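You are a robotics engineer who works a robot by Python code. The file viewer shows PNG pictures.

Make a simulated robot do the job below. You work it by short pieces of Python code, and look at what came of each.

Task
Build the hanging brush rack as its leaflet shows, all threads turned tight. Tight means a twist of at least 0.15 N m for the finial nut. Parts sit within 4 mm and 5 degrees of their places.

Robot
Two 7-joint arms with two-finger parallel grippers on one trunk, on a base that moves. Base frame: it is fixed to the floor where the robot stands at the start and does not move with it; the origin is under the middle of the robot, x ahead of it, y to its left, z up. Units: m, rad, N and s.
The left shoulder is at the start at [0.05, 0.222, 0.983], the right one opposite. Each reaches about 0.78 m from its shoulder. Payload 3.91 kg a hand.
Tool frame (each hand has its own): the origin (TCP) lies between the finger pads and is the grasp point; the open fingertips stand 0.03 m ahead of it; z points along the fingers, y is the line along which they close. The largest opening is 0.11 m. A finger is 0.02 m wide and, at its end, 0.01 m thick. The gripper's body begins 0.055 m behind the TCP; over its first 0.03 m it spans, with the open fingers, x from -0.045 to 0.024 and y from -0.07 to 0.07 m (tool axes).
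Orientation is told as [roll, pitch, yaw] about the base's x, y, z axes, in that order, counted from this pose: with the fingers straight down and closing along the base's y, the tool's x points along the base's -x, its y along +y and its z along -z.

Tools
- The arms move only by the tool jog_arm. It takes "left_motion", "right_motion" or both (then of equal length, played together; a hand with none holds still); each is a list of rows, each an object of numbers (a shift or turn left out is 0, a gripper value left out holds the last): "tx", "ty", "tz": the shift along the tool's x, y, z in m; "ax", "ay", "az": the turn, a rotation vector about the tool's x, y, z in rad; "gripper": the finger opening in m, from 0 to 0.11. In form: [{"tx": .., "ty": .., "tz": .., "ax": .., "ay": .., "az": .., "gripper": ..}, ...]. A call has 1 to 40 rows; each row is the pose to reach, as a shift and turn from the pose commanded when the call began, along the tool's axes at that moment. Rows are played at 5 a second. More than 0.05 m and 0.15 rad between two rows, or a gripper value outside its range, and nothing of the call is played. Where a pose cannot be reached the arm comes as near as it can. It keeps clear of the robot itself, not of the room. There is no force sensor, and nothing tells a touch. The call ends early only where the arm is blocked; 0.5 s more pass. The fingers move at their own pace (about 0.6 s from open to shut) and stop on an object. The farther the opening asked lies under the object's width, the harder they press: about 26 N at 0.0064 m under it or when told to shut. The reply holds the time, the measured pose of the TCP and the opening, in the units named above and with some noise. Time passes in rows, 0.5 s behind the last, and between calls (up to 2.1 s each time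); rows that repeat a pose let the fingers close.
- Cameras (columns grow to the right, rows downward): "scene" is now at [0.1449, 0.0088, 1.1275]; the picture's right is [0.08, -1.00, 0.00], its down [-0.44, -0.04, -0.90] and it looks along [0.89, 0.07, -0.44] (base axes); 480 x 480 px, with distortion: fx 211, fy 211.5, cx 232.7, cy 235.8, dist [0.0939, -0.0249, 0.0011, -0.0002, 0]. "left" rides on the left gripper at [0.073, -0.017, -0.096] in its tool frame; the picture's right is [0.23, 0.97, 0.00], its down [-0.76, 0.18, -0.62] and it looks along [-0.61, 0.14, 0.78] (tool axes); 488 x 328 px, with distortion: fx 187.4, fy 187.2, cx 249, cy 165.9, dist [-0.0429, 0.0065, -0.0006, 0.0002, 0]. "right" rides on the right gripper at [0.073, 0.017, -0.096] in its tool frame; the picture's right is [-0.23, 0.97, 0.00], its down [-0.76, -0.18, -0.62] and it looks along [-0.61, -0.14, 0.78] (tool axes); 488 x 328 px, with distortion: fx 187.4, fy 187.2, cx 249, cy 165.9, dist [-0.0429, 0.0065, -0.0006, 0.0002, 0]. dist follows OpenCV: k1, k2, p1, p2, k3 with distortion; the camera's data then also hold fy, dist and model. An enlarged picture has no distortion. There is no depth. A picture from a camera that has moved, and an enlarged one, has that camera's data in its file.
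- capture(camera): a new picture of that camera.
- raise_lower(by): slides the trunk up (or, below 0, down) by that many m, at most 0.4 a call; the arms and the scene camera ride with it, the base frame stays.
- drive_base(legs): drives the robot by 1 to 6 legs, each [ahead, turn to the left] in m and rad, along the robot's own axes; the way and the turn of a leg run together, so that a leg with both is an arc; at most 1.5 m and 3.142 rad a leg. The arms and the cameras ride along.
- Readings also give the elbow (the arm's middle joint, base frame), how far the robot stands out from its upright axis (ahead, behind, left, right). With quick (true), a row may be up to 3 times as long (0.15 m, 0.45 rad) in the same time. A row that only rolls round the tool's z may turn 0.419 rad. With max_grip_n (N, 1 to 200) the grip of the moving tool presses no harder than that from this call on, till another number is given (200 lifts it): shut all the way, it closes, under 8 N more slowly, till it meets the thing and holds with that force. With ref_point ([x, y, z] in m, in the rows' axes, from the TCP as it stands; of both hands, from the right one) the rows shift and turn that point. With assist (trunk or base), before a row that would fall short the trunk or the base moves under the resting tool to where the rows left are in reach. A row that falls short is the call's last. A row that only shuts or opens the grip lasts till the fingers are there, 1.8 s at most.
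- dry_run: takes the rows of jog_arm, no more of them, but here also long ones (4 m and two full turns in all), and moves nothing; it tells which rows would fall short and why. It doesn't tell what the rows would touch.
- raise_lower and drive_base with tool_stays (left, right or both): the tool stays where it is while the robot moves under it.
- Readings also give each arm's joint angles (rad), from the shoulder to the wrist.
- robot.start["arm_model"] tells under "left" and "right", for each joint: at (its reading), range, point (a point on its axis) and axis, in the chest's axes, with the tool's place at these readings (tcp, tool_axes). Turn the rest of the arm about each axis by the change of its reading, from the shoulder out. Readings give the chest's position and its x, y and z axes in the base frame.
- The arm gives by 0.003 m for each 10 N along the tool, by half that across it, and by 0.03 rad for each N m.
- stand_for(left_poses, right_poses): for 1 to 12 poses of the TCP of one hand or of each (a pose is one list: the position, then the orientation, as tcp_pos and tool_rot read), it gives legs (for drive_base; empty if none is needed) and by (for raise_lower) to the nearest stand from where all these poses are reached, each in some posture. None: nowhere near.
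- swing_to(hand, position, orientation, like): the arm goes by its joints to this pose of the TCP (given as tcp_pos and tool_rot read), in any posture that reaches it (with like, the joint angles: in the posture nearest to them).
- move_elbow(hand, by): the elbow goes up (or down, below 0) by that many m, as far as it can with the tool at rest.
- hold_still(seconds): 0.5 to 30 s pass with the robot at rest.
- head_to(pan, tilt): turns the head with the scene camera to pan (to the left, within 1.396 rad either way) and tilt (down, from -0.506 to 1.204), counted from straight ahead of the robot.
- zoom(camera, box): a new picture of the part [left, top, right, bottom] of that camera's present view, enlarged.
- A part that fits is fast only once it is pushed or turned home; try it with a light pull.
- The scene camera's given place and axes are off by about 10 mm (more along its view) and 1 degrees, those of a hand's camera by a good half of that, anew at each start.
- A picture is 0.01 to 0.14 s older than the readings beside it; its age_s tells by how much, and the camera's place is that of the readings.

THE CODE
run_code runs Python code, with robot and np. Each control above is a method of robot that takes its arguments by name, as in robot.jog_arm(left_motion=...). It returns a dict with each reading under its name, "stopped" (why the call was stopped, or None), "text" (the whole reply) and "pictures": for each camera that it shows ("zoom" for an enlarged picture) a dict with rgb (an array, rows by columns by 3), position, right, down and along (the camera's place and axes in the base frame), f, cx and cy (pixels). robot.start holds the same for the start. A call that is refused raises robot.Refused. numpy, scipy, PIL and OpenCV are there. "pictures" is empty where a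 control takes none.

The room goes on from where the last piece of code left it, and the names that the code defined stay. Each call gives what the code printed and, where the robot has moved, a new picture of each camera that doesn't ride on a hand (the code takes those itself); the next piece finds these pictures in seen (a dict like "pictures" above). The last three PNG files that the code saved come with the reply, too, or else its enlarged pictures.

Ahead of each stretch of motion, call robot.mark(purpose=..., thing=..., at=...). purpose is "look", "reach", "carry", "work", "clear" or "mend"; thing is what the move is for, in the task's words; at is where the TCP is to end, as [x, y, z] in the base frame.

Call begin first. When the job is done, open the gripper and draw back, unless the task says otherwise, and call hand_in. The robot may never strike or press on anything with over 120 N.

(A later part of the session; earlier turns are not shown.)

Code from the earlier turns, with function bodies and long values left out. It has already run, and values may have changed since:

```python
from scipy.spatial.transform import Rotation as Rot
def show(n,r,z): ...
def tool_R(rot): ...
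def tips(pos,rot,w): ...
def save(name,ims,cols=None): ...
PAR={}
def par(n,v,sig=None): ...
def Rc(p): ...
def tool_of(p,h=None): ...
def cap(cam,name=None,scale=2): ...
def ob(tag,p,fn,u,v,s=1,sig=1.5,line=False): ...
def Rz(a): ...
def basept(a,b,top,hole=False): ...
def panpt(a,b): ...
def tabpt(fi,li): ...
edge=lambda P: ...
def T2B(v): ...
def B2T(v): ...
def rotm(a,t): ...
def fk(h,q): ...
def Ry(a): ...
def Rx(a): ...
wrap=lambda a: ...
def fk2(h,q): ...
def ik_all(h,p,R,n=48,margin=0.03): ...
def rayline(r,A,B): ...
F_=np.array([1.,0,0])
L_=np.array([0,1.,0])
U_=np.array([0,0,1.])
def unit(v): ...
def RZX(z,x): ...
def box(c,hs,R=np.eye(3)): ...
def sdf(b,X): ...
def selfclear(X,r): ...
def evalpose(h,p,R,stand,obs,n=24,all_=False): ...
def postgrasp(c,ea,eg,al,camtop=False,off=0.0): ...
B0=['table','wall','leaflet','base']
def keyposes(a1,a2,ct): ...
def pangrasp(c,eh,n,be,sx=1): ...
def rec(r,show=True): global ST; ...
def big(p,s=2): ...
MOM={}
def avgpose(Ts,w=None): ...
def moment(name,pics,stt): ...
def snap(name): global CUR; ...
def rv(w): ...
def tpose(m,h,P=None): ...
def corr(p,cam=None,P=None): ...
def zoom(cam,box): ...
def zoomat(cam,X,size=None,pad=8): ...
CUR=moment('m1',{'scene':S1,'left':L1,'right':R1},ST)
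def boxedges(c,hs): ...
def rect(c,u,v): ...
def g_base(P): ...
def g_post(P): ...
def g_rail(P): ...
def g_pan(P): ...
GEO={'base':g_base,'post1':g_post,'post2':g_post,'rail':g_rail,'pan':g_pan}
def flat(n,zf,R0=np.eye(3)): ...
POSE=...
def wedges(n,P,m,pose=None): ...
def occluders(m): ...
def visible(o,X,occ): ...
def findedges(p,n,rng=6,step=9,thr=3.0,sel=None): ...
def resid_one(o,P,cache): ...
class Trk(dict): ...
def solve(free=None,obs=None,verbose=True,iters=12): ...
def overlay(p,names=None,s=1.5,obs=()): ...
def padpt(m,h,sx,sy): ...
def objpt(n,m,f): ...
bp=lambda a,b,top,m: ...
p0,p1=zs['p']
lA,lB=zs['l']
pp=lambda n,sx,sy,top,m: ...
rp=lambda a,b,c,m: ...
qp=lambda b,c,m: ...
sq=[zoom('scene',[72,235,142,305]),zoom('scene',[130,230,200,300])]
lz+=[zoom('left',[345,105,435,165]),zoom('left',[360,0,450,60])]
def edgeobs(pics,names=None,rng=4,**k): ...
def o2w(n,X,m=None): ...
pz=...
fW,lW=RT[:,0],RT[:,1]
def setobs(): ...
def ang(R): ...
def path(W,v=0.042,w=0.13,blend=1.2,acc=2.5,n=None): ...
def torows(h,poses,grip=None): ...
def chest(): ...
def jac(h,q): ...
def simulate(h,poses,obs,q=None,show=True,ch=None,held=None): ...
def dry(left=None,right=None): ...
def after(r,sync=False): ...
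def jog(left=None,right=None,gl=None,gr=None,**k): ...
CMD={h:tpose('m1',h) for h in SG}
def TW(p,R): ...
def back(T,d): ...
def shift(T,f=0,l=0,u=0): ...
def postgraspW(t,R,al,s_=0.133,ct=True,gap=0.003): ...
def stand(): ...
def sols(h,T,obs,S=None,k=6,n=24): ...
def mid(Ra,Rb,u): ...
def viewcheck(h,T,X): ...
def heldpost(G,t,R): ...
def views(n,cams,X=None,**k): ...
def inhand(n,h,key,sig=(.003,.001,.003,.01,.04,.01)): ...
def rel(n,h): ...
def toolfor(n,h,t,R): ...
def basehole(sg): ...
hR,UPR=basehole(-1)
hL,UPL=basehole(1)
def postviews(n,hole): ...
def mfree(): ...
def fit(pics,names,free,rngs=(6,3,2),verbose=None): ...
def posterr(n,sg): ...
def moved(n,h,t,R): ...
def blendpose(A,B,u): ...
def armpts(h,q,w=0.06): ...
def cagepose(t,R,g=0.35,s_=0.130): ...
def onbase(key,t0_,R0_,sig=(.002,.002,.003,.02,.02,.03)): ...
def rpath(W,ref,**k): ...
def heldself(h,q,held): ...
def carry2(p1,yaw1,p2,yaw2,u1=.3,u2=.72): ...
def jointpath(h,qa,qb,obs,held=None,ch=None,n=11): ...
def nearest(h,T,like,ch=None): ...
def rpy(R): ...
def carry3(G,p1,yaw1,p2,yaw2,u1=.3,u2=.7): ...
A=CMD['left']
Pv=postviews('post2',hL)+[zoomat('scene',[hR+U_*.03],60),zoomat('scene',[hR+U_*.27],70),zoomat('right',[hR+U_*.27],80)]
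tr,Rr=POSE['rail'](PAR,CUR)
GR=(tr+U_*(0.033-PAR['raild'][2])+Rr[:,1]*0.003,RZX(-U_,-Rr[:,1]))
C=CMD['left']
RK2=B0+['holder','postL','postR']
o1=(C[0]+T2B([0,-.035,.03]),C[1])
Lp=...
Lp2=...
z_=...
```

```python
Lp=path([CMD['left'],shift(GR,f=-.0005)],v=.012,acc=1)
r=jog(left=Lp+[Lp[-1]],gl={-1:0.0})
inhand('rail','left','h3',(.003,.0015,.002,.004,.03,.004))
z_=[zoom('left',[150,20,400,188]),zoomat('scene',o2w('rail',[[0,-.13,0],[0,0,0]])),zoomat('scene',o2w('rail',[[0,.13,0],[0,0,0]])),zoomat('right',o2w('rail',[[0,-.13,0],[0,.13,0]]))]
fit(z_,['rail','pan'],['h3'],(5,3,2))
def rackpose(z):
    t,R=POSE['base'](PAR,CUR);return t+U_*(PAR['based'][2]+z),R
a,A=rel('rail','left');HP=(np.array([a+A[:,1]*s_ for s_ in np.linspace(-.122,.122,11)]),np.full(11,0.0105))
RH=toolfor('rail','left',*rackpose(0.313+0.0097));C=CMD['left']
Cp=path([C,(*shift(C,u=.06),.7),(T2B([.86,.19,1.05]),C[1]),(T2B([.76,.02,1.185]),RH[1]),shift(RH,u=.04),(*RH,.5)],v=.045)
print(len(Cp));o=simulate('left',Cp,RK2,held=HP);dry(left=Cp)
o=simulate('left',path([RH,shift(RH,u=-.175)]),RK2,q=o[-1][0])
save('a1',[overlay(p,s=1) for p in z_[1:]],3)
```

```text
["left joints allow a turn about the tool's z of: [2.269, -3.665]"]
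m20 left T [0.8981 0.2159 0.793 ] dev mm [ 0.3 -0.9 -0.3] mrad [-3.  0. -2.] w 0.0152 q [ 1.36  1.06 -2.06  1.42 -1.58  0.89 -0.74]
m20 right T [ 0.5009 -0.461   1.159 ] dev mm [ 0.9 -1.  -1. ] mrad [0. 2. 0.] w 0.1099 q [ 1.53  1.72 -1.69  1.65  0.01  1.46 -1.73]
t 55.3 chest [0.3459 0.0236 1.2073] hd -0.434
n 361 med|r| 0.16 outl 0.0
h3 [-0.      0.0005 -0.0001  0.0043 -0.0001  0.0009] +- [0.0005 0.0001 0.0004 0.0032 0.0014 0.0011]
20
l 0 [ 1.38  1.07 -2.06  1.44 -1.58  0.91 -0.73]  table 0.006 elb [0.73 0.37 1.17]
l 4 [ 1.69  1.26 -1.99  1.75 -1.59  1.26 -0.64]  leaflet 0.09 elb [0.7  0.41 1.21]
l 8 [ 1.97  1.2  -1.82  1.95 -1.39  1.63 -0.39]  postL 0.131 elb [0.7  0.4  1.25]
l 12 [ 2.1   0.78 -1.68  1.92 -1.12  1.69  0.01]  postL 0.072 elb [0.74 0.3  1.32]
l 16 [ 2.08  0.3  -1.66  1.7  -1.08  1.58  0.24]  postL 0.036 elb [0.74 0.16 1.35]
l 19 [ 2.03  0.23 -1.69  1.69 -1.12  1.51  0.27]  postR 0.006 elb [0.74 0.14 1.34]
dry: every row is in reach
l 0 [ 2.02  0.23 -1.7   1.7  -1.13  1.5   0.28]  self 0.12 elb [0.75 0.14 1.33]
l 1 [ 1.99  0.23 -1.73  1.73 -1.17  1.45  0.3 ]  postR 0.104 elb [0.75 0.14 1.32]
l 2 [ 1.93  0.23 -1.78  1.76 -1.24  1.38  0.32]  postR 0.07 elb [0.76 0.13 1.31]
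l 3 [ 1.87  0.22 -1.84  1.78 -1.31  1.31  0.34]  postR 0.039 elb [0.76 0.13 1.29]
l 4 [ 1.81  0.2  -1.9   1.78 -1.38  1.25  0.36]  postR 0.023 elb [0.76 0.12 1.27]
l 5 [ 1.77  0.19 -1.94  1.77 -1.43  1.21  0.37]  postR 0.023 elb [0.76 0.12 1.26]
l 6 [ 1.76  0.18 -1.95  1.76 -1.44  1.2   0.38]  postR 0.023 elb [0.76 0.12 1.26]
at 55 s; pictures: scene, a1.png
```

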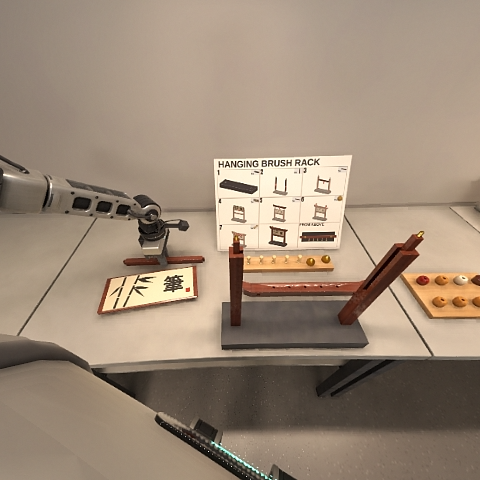

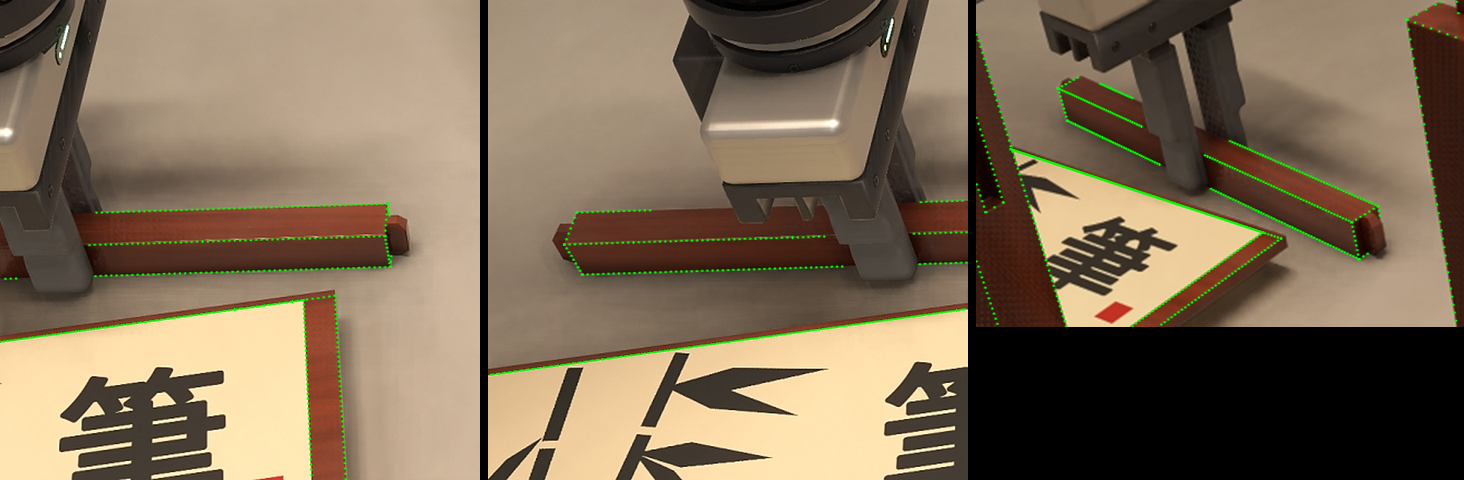

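```python
robot.mark(purpose='carry',thing='rail',at=shift(RH,u=-.173)[0].tolist())
r=jog(left=Cp)
def topviews(zlo=.255,zhi=.34):
    XL=[hL+U_*zlo,hL+U_*zhi-lW*.04];XR=[hR+U_*zlo,hR+U_*zhi+lW*.04]
    return [zoomat('scene',XL,50),zoomat('scene',XR,50),zoomat('right',XL,60),zoomat('right',XR,60)]
def rackerr(n,z):
    t0_,R0_=rackpose(z);t,R=POSE[n](PAR,CUR);w_=Rot.from_matrix(R0_.T@R).as_rotvec()
    print(n,'centre mm',(R0_.T@(t-t0_)*1e3).round(2),'rot mrad',(w_*1e3).round(1),'L',(R0_.T@(t+R[:,1]*.13-t0_-R0_[:,1]*.13)*1e3).round(1),'R',(R0_.T@(t-R[:,1]*.13-t0_+R0_[:,1]*.13)*1e3).round(1))
Pv=topviews()+[zoom('left',[100,20,400,222])]
fit(Pv,['rail','post1','post2','base'],['h3']);rackerr('rail',0.313+.0097)
save('a1',[overlay(p,s=1) for p in Pv],3)
```

```text
["left joints allow a turn about the tool's z of: [3.316, -3.142]"]
m21 left T [ 0.6822 -0.144   1.139 ] dev mm [-0.4 -1.  -0.6] mrad [-1.  2.  3.] w 0.0152 q [ 2.04  0.23 -1.7   1.69 -1.11  1.51  0.27]
m21 right T [ 0.5012 -0.4616  1.1586] dev mm [ 1.2 -1.6 -1.4] mrad [ 0.  1. -0.] w 0.1099 q [ 1.57  1.72 -1.72  1.65  0.    1.46 -1.72]
t 59.6 chest [0.3464 0.022  1.2054] hd -0.434
n 748 med|r| 0.43 outl 0.01
h3 [-0.001   0.0003 -0.0006  0.0129 -0.0013  0.0013] +- [0.0004 0.0001 0.0004 0.0026 0.0009 0.0009]
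rail centre mm [ 0.01  0.29 -0.14] rot mrad [ 1.1 -6.4  2.4] L [-0.3  0.3 -0. ] R [ 0.3  0.3 -0.3]
at 60 s; pictures: scene, a1.png
```

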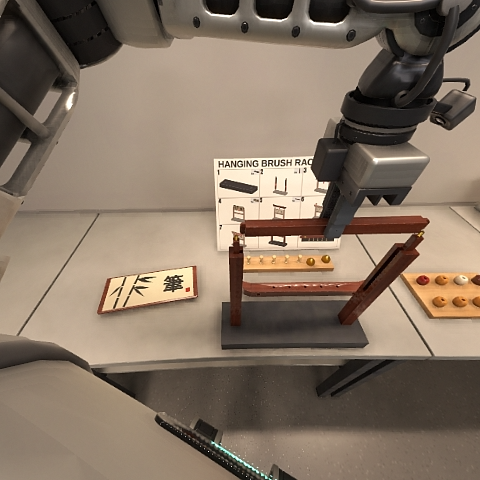

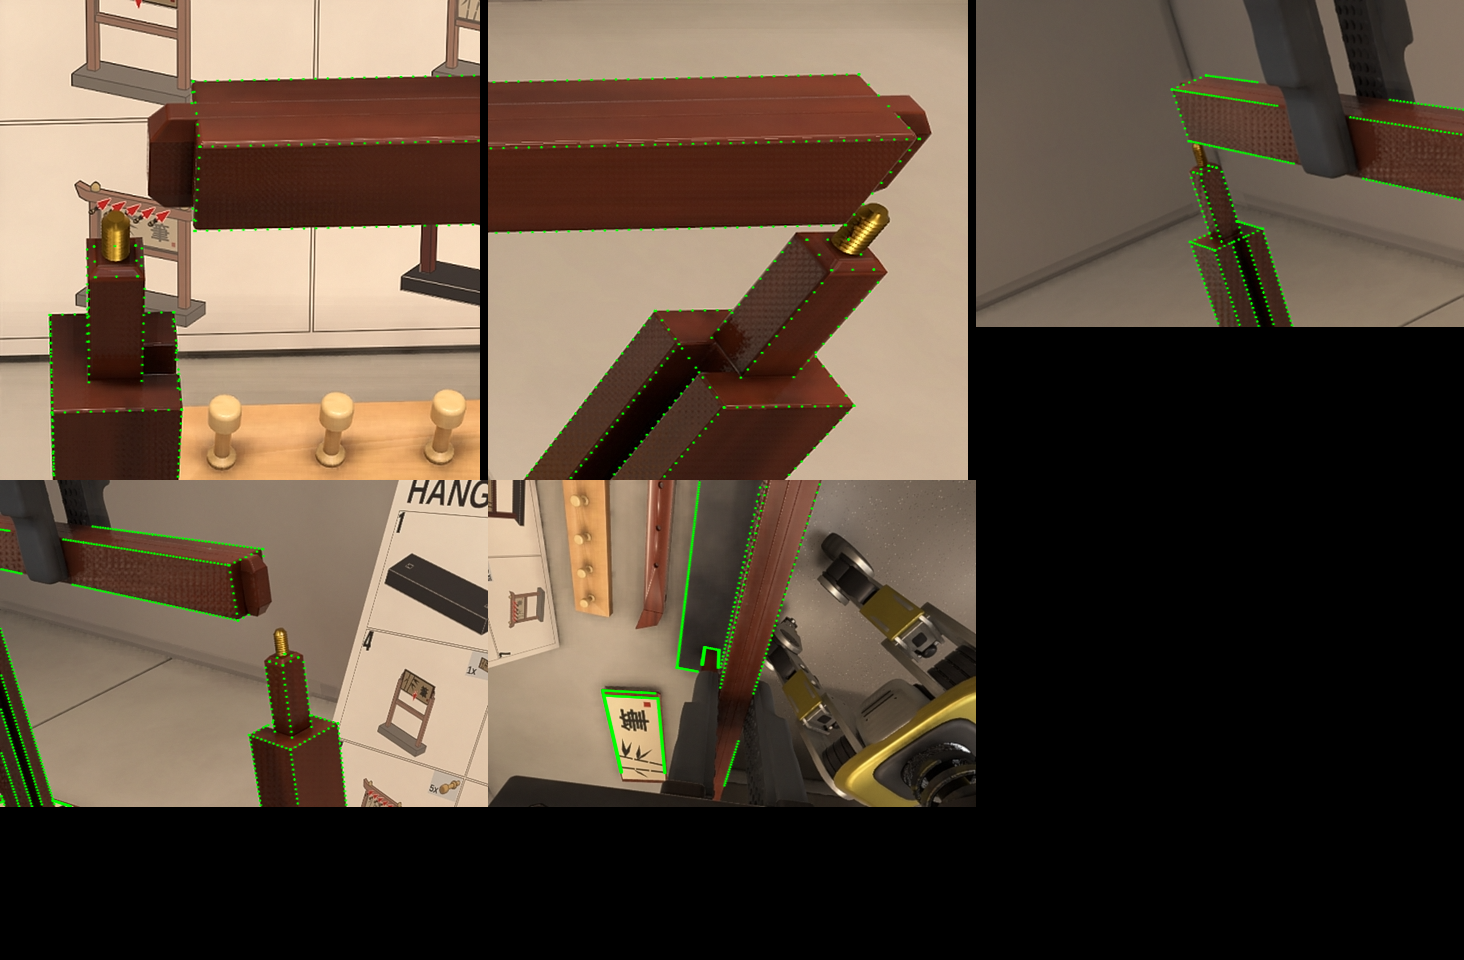

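```python
A=shift(CMD['left'],l=-.0003,u=-.040)
r=jog(left=path([CMD['left'],A],v=.012,acc=1.5))
Pv=topviews(.25,.31)+[zoom('left',[100,20,400,222])]
fit(Pv,['rail','post1','post2','base'],['h3']);rackerr('rail',0.27+.0097)
save('a1',[overlay(p,s=1) for p in Pv[:2]+Pv[3:4]],3)
```

```text
["left joints allow a turn about the tool's z of: [3.316, -3.142]"]
m22 left T [ 0.6825 -0.1443  1.0989] dev mm [-0.1 -1.  -0.7] mrad [-1.  2.  1.] w 0.0152 q [ 2.    0.23 -1.76  1.74 -1.17  1.42  0.3 ]
m22 right T [ 0.5011 -0.4615  1.1586] dev mm [ 1.1 -1.5 -1.4] mrad [ 1.  1. -0.] w 0.1099 q [ 1.57  1.72 -1.72  1.65  0.    1.46 -1.72]
t 61.1 chest [0.3463 0.0221 1.2049] hd -0.434
n 728 med|r| 0.47 outl 0.0
h3 [-0.0014  0.0001 -0.0009 -0.0064 -0.001  -0.0004] +- [0.0004 0.0001 0.0004 0.0025 0.0009 0.0009]
rail centre mm [-0.28  0.36  3.18] rot mrad [ 0.2 13.3  2.4] L [-0.6  0.4  3.2] R [0.  0.4 3.2]
at 61 s; pictures: scene, a1.png
```

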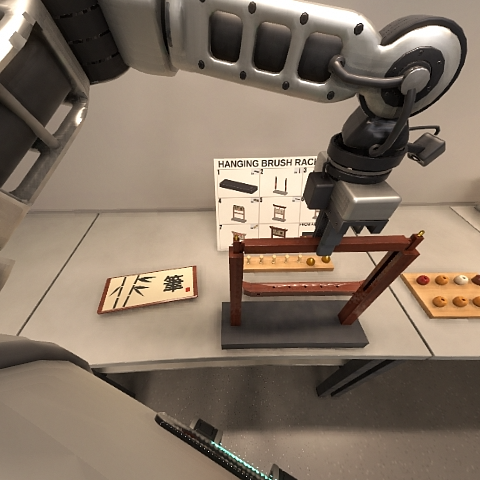

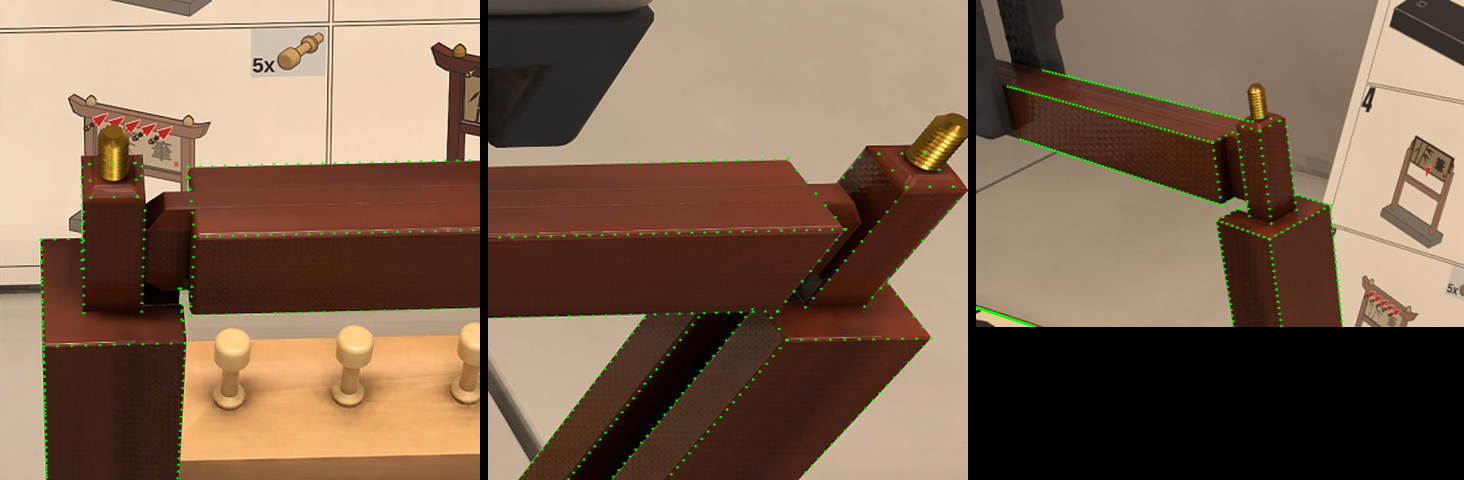

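```python
def nudge(T,f=0,l=0,u=0,rf=0,rl=0,ru=0,about=None):
    D=rv(T2B([rf,rl,ru]));c=T[0] if about is None else about
    return c+D@(T[0]-c)+T2B([f,l,u]),D@T[1]
A=nudge(CMD['left'],f=.0003,l=-.0003,ru=-.002)
r=jog(left=[shift(A,u=-.001),shift(A,u=-.003),shift(A,u=-.005),shift(A,u=-.0075)])
Pv=topviews(.25,.31)+[zoom('left',[100,20,400,222])]
fit(Pv,['rail','post1','post2','base'],['h3']);rackerr('rail',0.27+.0097)
save('a1',[overlay(p,s=1) for p in Pv[:2]+Pv[3:4]],3)
```

```text
["left joints allow a turn about the tool's z of: [3.316, -3.142]"]
m23 left T [ 0.6812 -0.1447  1.0922] dev mm [-1.7 -1.1  0.1] mrad [-0.  1.  3.] w 0.0152 q [ 1.98  0.23 -1.77  1.74 -1.18  1.41  0.3 ]
m23 right T [ 0.5011 -0.4615  1.1585] dev mm [ 1.1 -1.5 -1.5] mrad [1. 1. 0.] w 0.1099 q [ 1.57  1.72 -1.72  1.65  0.    1.46 -1.72]
t 62.2 chest [0.3463 0.0221 1.2049] hd -0.434
n 710 med|r| 0.49 outl 0.01
h3 [-0.0011  0.     -0.0011 -0.0054 -0.0009 -0.0002] +- [0.0004 0.0001 0.0004 0.0025 0.0009 0.0009]
rail centre mm [-0.22 -0.25 -3.59] rot mrad [ 1.1 11.8  2.5] L [-0.5 -0.2 -3.5] R [ 0.1 -0.2 -3.7]
at 62 s; pictures: scene, a1.png
```

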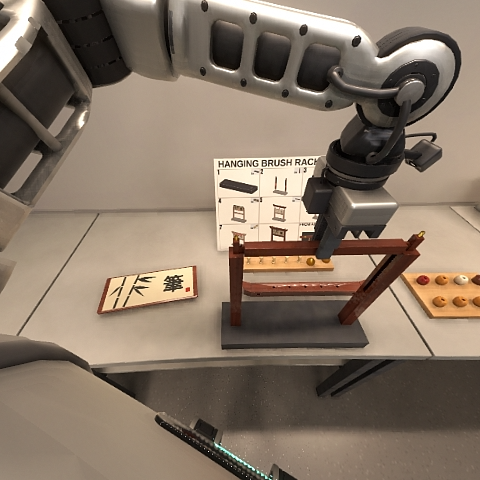

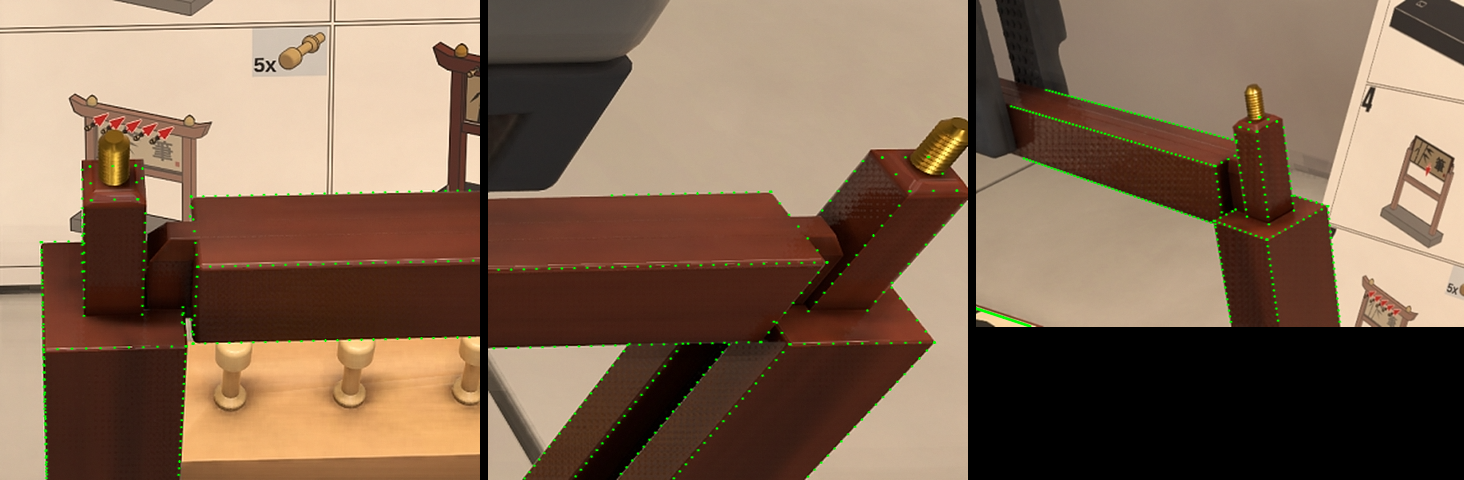

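```python
A=nudge(CMD['left'],f=.0005,u=-.1284)
robot.mark(purpose='work',thing='rail',at=A[0].tolist())
r=jog(left=path([CMD['left'],shift(A,u=.012),(*A,.5)],v=.015,acc=2))
Pv=topviews(.12,.19)+topviews(.25,.31)+[zoom('left',[100,20,400,222]),zoomat('scene',[hR,hL]),zoomat('right',[hR,hL])]
fit(Pv,['rail','post1','post2','base'],['h3','sL','sR']);rackerr('rail',0.14+.0097)
save('a1',[overlay(p,s=1) for p in Pv[:4]],4)
```

```text
["left joints allow a turn about the tool's z of: [3.316, -3.142]"]
m24 left T [ 0.683  -0.1451  0.9673] dev mm [-0.4 -1.5  3.6] mrad [-2. -1.  3.] w 0.0152 q [ 1.78  0.18 -1.96  1.76 -1.42  1.19  0.37]
m24 right T [ 0.5008 -0.4609  1.1597] dev mm [ 0.8 -0.9 -0.3] mrad [-1.  0.  0.] w 0.1099 q [ 1.57  1.72 -1.72  1.65  0.    1.46 -1.72]
t 64.8 chest [0.3468 0.0233 1.2075] hd -0.434
n 1214 med|r| 0.32 outl 0.0
h3 [-0.0006  0.0003  0.0002 -0.0002 -0.006  -0.0018] +- [0.0004 0.0001 0.0004 0.0026 0.0017 0.0011]
sL [ 0.      0.0001  0.0005  0.0033 -0.0023 -0.0008] +- [0.0002 0.0001 0.0002 0.0008 0.0007 0.002 ]
sR [-0.0001  0.0006  0.0004  0.0022 -0.0002 -0.006 ] +- [0.0001 0.0002 0.0002 0.0008 0.0007 0.0021]
rail centre mm [ 0.13 -1.23  0.45] rot mrad [4.6 4.7 4.6] L [-0.5 -1.2  1. ] R [ 0.7 -1.2 -0.1]
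at 65 s; pictures: scene, a1.png
```

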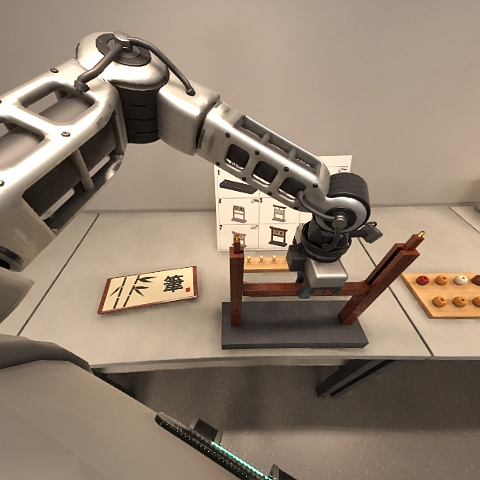

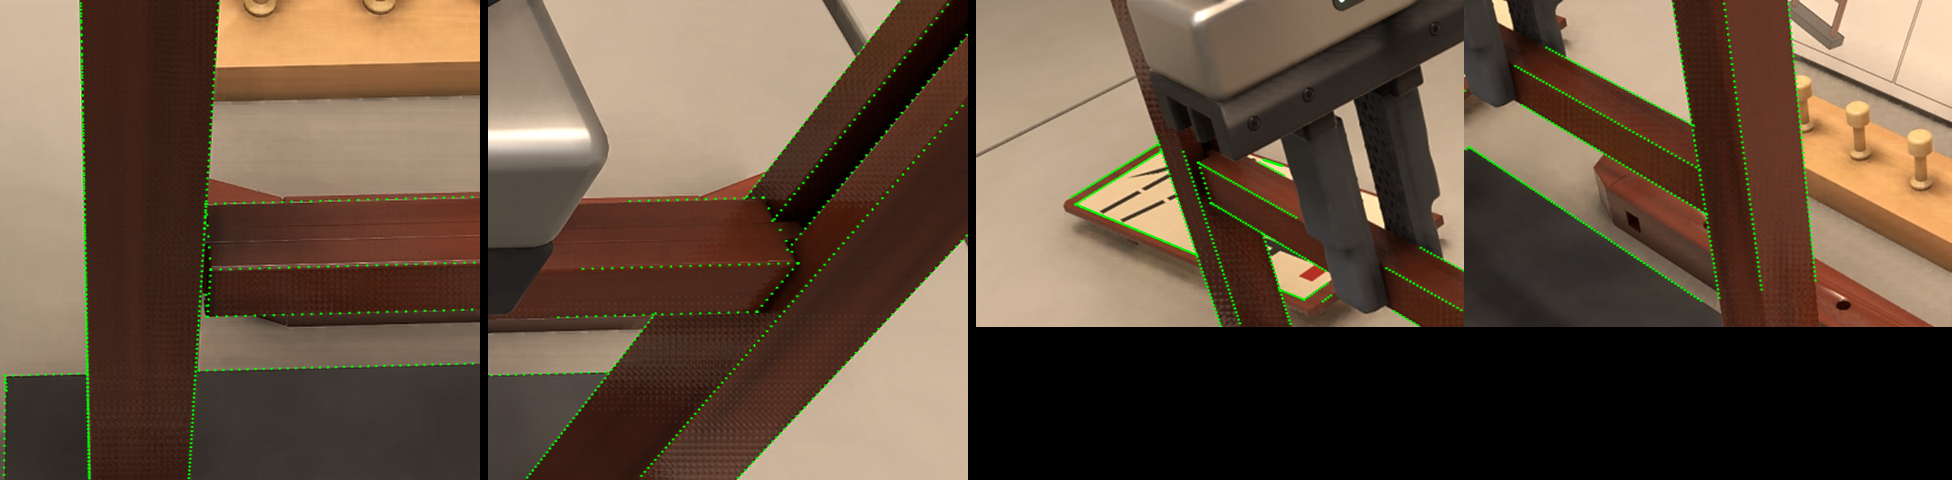

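```python
# panel model with its true outline: top edge, bottom edge (chamfered), sides
par('pand',[0.0501,0.118,0.003,0.1294,0.0531,0.0,0.055,0.0019],[.0003,.0003,.0003,.0003,.001,1e-5,.001,.0005])
def g_pan(P):
    ph,pw,t,b,h,o,hb,tb=P['pand'];B=[((0,0,0),(t,b,0.051))];A=np.array
    E=rect((-t,0,o),(0,pw,0),(0,0,ph))
    for sx in(-1,1):
        E+=[(A([sx*t,-b,h]),A([sx*t,b,h])),(A([sx*tb,-b+.004,-hb]),A([sx*tb,b-.004,-hb]))]+[(A([sx*t,s_*b,-.05]),A([sx*t,s_*b,h])) for s_ in(-1,1)]
    return [((0,0,.001),(t,b,.052)),((0,0,-.052),(tb,b-.003,.003))],E
GEO['pan']=g_pan
z_=[zoomat('scene',o2w('pan',[[0,s_*.13,z] for z in(-.055,.055)]+[[0,s_*.03,0]])) for s_ in(-1,1)]
E=edgeobs(z_+[lB,p0,p1,lz[2],lz[5]]+sq+pz,['pan'],3);solve(free=['pan','pand'],obs=E)
tp_,Rp_=POSE['pan'](PAR,CUR);zc=(PAR['pand'][4]-PAR['pand'][6])/2
GP=(tp_+Rp_[:,2]*zc+U_*(0.034-PAR['pan'][3]),RZX(-U_,-Rp_[:,1]));print(B2T(GP[0]))
C=shift(CMD['left'],u=.003)
robot.mark(purpose='clear',thing='rail',at=shift(C,u=.18)[0].tolist())
r=jog(left=[C],gl=0.04)
POSE['rail']=onbase('sRail',lambda P:[0,0,P['based'][2]+.1497],np.eye(3))
Lp=path([C,(*shift(C,u=.10),.8),shift(C,l=.01,u=.195),(T2B([.77,.03,1.17]),GP[1]),(T2B([.795,.21,.98]),GP[1]),shift(GP,u=.07),(*shift(GP,u=.022),.6)],v=.045)
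print(len(Lp));o=simulate('left',Lp,RK2);dry(left=Lp);print([B2T(p).round(3).tolist() for p,R in Lp[4:13]])
Pv=topviews(.12,.19)+topviews(.25,.31)+[zoomat('scene',[hR,hL]),zoomat('right',[hR,hL])]
fit(Pv,['rail','post1','post2','base'],['sRail','sL','sR']);save('a1',[overlay(p,s=1) for p in z_])
```

```text
n 1151 med|r| 0.29 outl 0.0
pan [0.7724 0.3013 0.2329 0.0167] +- [0.     0.     0.0002 0.0001]
pand [0.0501 0.118  0.003  0.1294 0.0529 0.     0.055  0.0022] +- [0.     0.     0.0001 0.     0.0001 0.     0.     0.    ]
[0.7957 0.229  0.7943]
["left joints allow a turn about the tool's z of: [3.316, -3.142]"]
m25 left T [ 0.6828 -0.1446  0.966 ] dev mm [-0.6 -1.  -0.7] mrad [-1. -1.  3.] w 0.0403 q [ 1.78  0.18 -1.96  1.76 -1.42  1.19  0.37]
m25 right T [ 0.5002 -0.462   1.159 ] dev mm [ 0.2 -2.  -1. ] mrad [ 1.  2. -0.] w 0.1099 q [ 1.57  1.72 -1.72  1.65  0.    1.46 -1.72]
t 65.6 chest [0.345  0.021  1.2065] hd -0.434
22
l 0 [ 1.79  0.19 -1.95  1.77 -1.41  1.2   0.36]  postR 0.023 elb [0.76 0.12 1.26]
l 4 [ 2.01  0.27 -1.76  1.77 -1.16  1.43  0.29]  postR 0.104 elb [0.75 0.15 1.33]
l 8 [ 2.13  0.65 -1.74  1.9  -1.09  1.6   0.17]  postL 0.12 elb [0.74 0.26 1.34]
l 12 [ 2.06  1.15 -1.88  2.13 -1.33  1.59 -0.05]  postL 0.095 elb [0.71 0.39 1.27]
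l 16 [ 1.83  1.47 -2.1   2.13 -1.69  1.33 -0.33]  postL 0.163 elb [0.65 0.45 1.21]
l 20 [ 1.56  1.32 -2.27  1.92 -1.86  0.91 -0.3 ]  table 0.117 elb [0.68 0.42 1.19]
l 21 [ 1.55  1.31 -2.28  1.91 -1.86  0.89 -0.29]  table 0.111 elb [0.69 0.42 1.19]
dry: every row is in reach
[[0.685, -0.135, 1.105], [0.691, -0.121, 1.136], [0.704, -0.096, 1.155], [0.721, -0.062, 1.163], [0.74, -0.025, 1.165], [0.757, 0.012, 1.159], [0.769, 0.047, 1.142], [0.776, 0.079, 1.116], [0.781, 0.11, 1.086]]
n 1153 med|r| 0.3 outl 0.0
sRail [ 0.0002 -0.0003  0.0002  0.0013  0.0014  0.0022] +- [0.0002 0.0002 0.0003 0.0016 0.0035 0.001 ]
sL [-0.      0.0001  0.0006  0.0012 -0.001   0.0026] +- [0.0002 0.0001 0.0002 0.0008 0.0007 0.002 ]
sR [-0.      0.0007  0.0001  0.0005  0.0009 -0.0006] +- [0.0002 0.0002 0.0002 0.0008 0.0007 0.002 ]
at 66 s; pictures: scene, a1.png
```

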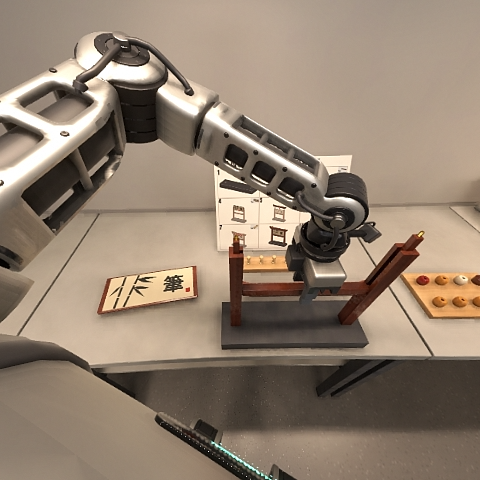

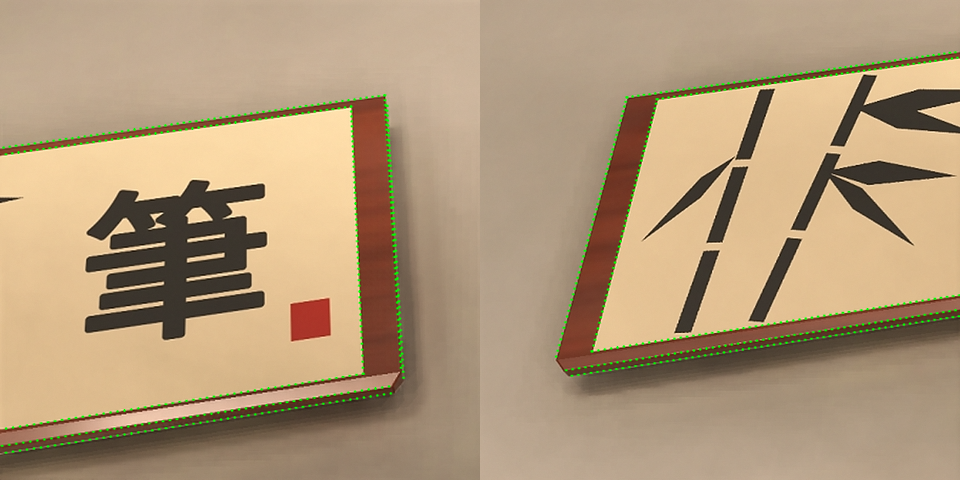

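```python
robot.mark(purpose='reach',thing='panel',at=GP[0].tolist())
r=jog(left=Lp,gl={11:0.11})
def panviews():
    t,R=tpose(CUR,'left')
    return [zoomat('left',[t+R@np.array([0,s_*.055,.033])],80) for s_ in(-1,1)]+[zoom('left',[100,0,400,200])]+[zoomat('scene',o2w('pan',[[0,s_*.13,z] for z in(-.055,.055)]+[[0,s_*.0,0]])) for s_ in(-1,1)]+[zoomat('right',o2w('pan',[[0,s_*.13,z] for z in(-.055,.055) for s_ in(-1,1)]))]
def pangap():
    a,A=rel('pan','left');out=[]
    for x in(-.01,.01):
        top=a+A@np.array([0,0,PAR['pand'][4]]);bot=a+A@np.array([0,0,-PAR['pand'][6]]);e=A[:,1]
        top=top+e*(x-top[0])/e[0];bot=bot+e*(x-bot[0])/e[0];w=ST['left_width']/2
        out.append(((w+top[1])*1e3,(w-bot[1])*1e3))
    print('gaps far,near mm',np.round(out,2).tolist(),'panel centre in tool',a,'normal',A[:,0])
Pv=panviews();fit(Pv,['pan'],[],(5,3,2));pangap();print(PAR[CUR+'left'])
save('a1',[overlay(p,s=1.4) for p in Pv[:2]])
```

```text
["left joints allow a turn about the tool's z of: [2.618, -3.316]"]
m26 left T [0.7947 0.2271 0.8163] dev mm [-1.  -1.9  0. ] mrad [-6.  1. -5.] w 0.1097 q [ 1.46  1.32 -2.17  1.91 -1.88  0.92 -0.3 ]
m26 right T [ 0.5001 -0.4621  1.159 ] dev mm [ 0.1 -2.1 -1. ] mrad [ 1.  1. -1.] w 0.1099 q [ 1.57  1.72 -1.72  1.65  0.    1.46 -1.72]
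t 70.5 chest [0.3449 0.021  1.2065] hd -0.434
gaps far,near mm [[0.06, 1.73], [-0.04, 1.83]] panel centre in tool [-0.002  -0.002   0.0385] normal [-0.0058 -0.0016  1.    ]
[ 0.0004  0.0001 -0.0009  0.      0.      0.0001]
at 70 s; pictures: scene, a1.png
```

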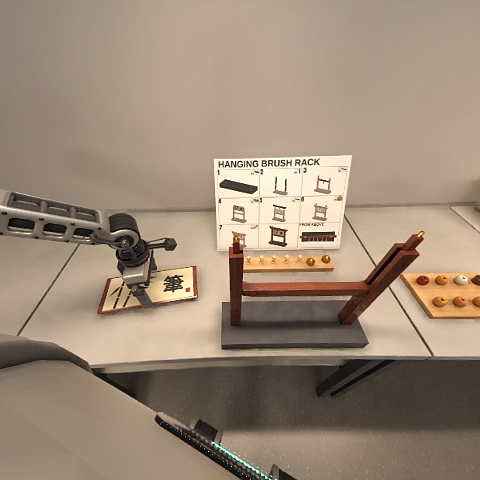

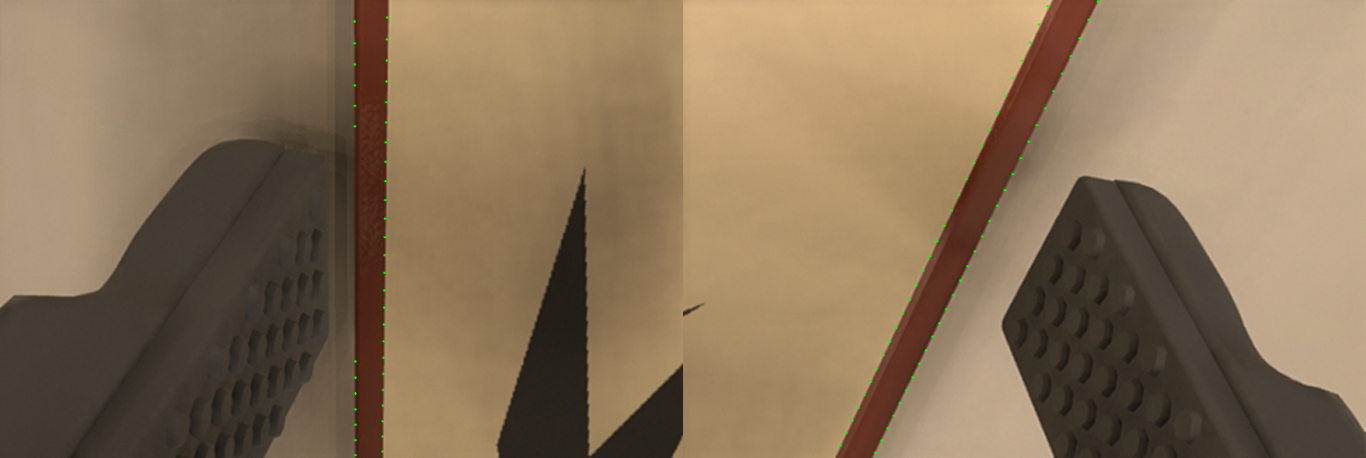

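```python
eh=B2T(Rp_[:,2])
A=nudge(CMD['left'],f=.0009*eh[0],l=.0009*eh[1]+.001,ru=.003,rf=.003)
r=jog(left=[shift(A,u=-.002),shift(A,u=-.0045)])
Pv=panviews();fit(Pv,['pan'],[],(5,3,2));pangap()
save('a1',[overlay(p,s=1.4) for p in Pv[:2]])
```

```text
["left joints allow a turn about the tool's z of: [2.618, -3.316]"]
m27 left T [0.7961 0.2286 0.8111] dev mm [-0.5 -1.6 -0.7] mrad [1. 1. 1.] w 0.1097 q [ 1.45  1.31 -2.17  1.9  -1.88  0.91 -0.28]
m27 right T [ 0.5002 -0.462   1.1589] dev mm [ 0.2 -2.  -1.1] mrad [ 1.  2. -0.] w 0.1099 q [ 1.57  1.72 -1.72  1.65  0.    1.46 -1.72]
t 71.3 chest [0.345  0.021  1.2065] hd -0.434
gaps far,near mm [[1.33, 0.46], [1.41, 0.38]] panel centre in tool [-0.0004 -0.0006  0.0339] normal [ 0.0039 -0.0004  1.    ]
at 71 s; pictures: scene, a1.png
```

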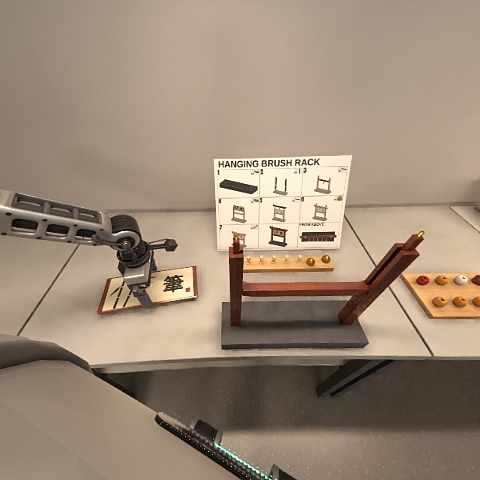

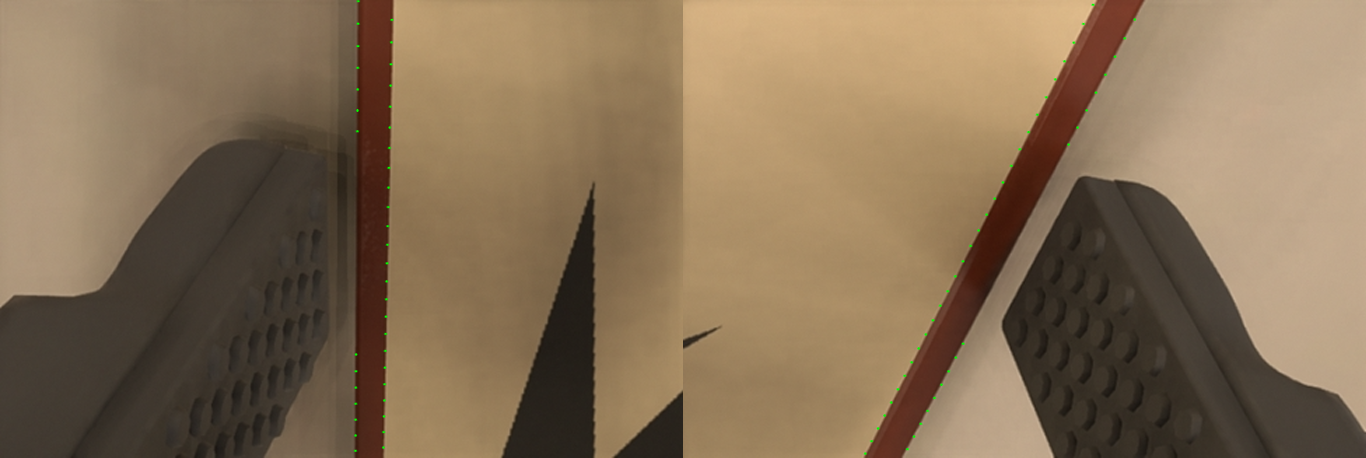

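```python
A=nudge(CMD['left'],f=-.0003)
r=jog(left=[shift(A,u=-.002),shift(A,u=-.0045)])
Pv=panviews();fit(Pv,['pan'],[],(5,3,2));pangap()
save('a1',[overlay(p,s=1.4) for p in Pv[:2]])
```

```text
["left joints allow a turn about the tool's z of: [2.618, -3.316]"]
m28 left T [0.7959 0.23   0.8072] dev mm [-0.4 -0.1 -0.1] mrad [1. 2. 1.] w 0.1098 q [ 1.44  1.3  -2.18  1.88 -1.88  0.9  -0.29]
m28 right T [ 0.5001 -0.462   1.159 ] dev mm [ 0.1 -2.  -1. ] mrad [1. 1. 1.] w 0.1099 q [ 1.57  1.72 -1.72  1.65  0.    1.46 -1.72]
t 72.1 chest [0.3449 0.021  1.2065] hd -0.434
gaps far,near mm [[1.84, 0.05], [1.91, -0.02]] panel centre in tool [ 0.0011 -0.0001  0.0299] normal [ 0.0038 -0.0016  1.    ]
at 72 s; pictures: scene, a1.png
```

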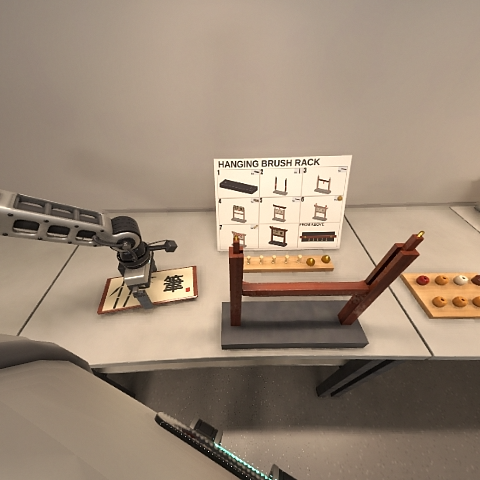

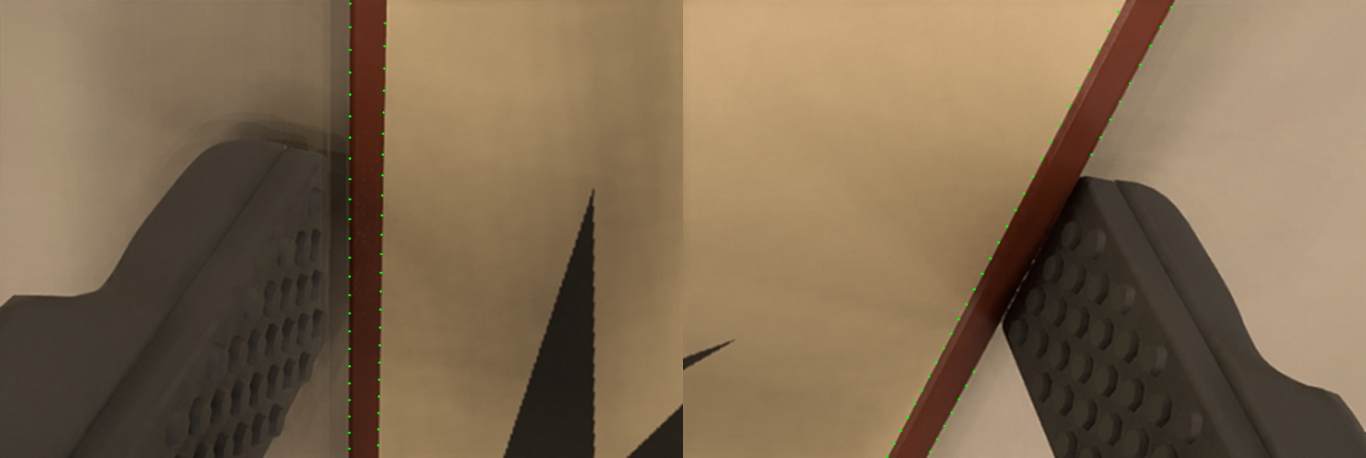

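```python
A=nudge(CMD['left'],f=-.0008,l=-.0004)
r=jog(left=[shift(A,u=-.001),shift(A,u=-.005),shift(A,u=-.009),shift(A,u=-.0122)])
Pv=panviews();fit(Pv,['pan'],[],(5,3,2));pangap()
save('a1',[overlay(p,s=1.4) for p in Pv[:2]])
```

```text
["left joints allow a turn about the tool's z of: [2.793, -3.316]"]
m29 left T [0.7961 0.2287 0.7944] dev mm [ 0.6 -1.1 -0.7] mrad [1. 1. 1.] w 0.1097 q [ 1.4   1.27 -2.18  1.85 -1.9   0.86 -0.27]
m29 right T [ 0.5002 -0.462   1.1589] dev mm [ 0.2 -2.  -1.1] mrad [1. 2. 0.] w 0.1099 q [ 1.57  1.72 -1.72  1.65  0.    1.46 -1.72]
t 73.1 chest [0.3451 0.0209 1.2065] hd -0.434
gaps far,near mm [[1.3, 0.49], [1.37, 0.42]] panel centre in tool [-0.0003 -0.0006  0.017 ] normal [ 0.0044 -0.0007  1.    ]
at 73 s; pictures: scene, a1.png
```

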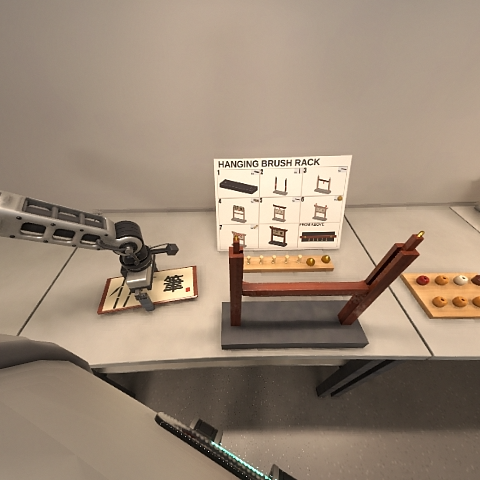

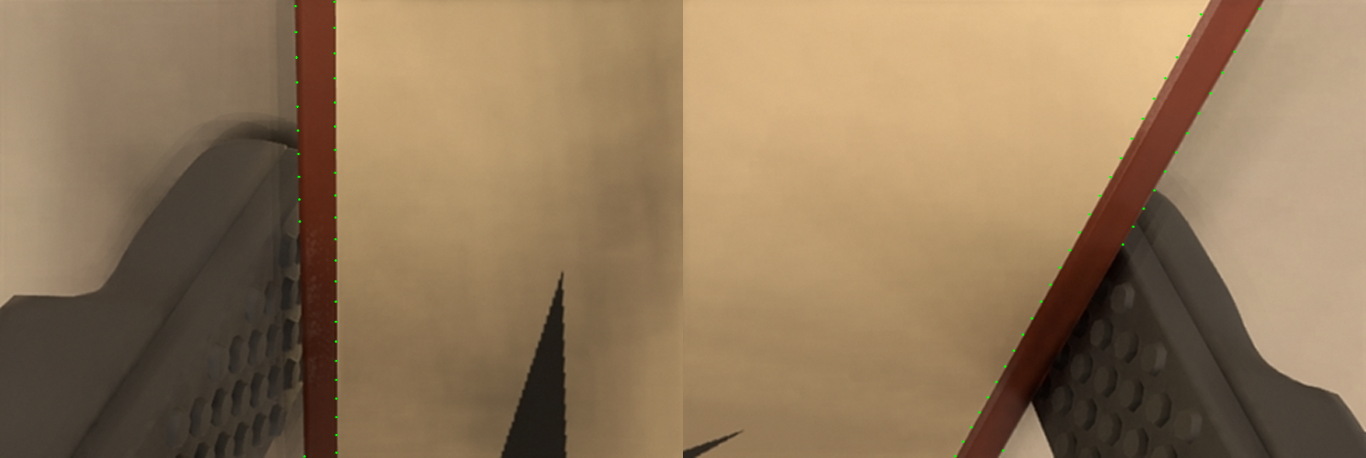

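```python
bz=[zoom('scene',[235,250,300,315]),zoom('scene',[290,245,355,310]),zoom('right',[240,100,340,167])]
save('a1',[big(p,1.5) for p in bz[:2]]);save('a2',big(bz[2],2.5));save('a3',big(MOM[CUR]['pics']['right'],2))
```

```text
at 73 s; pictures: a1.png, a2.png, a3.png
```

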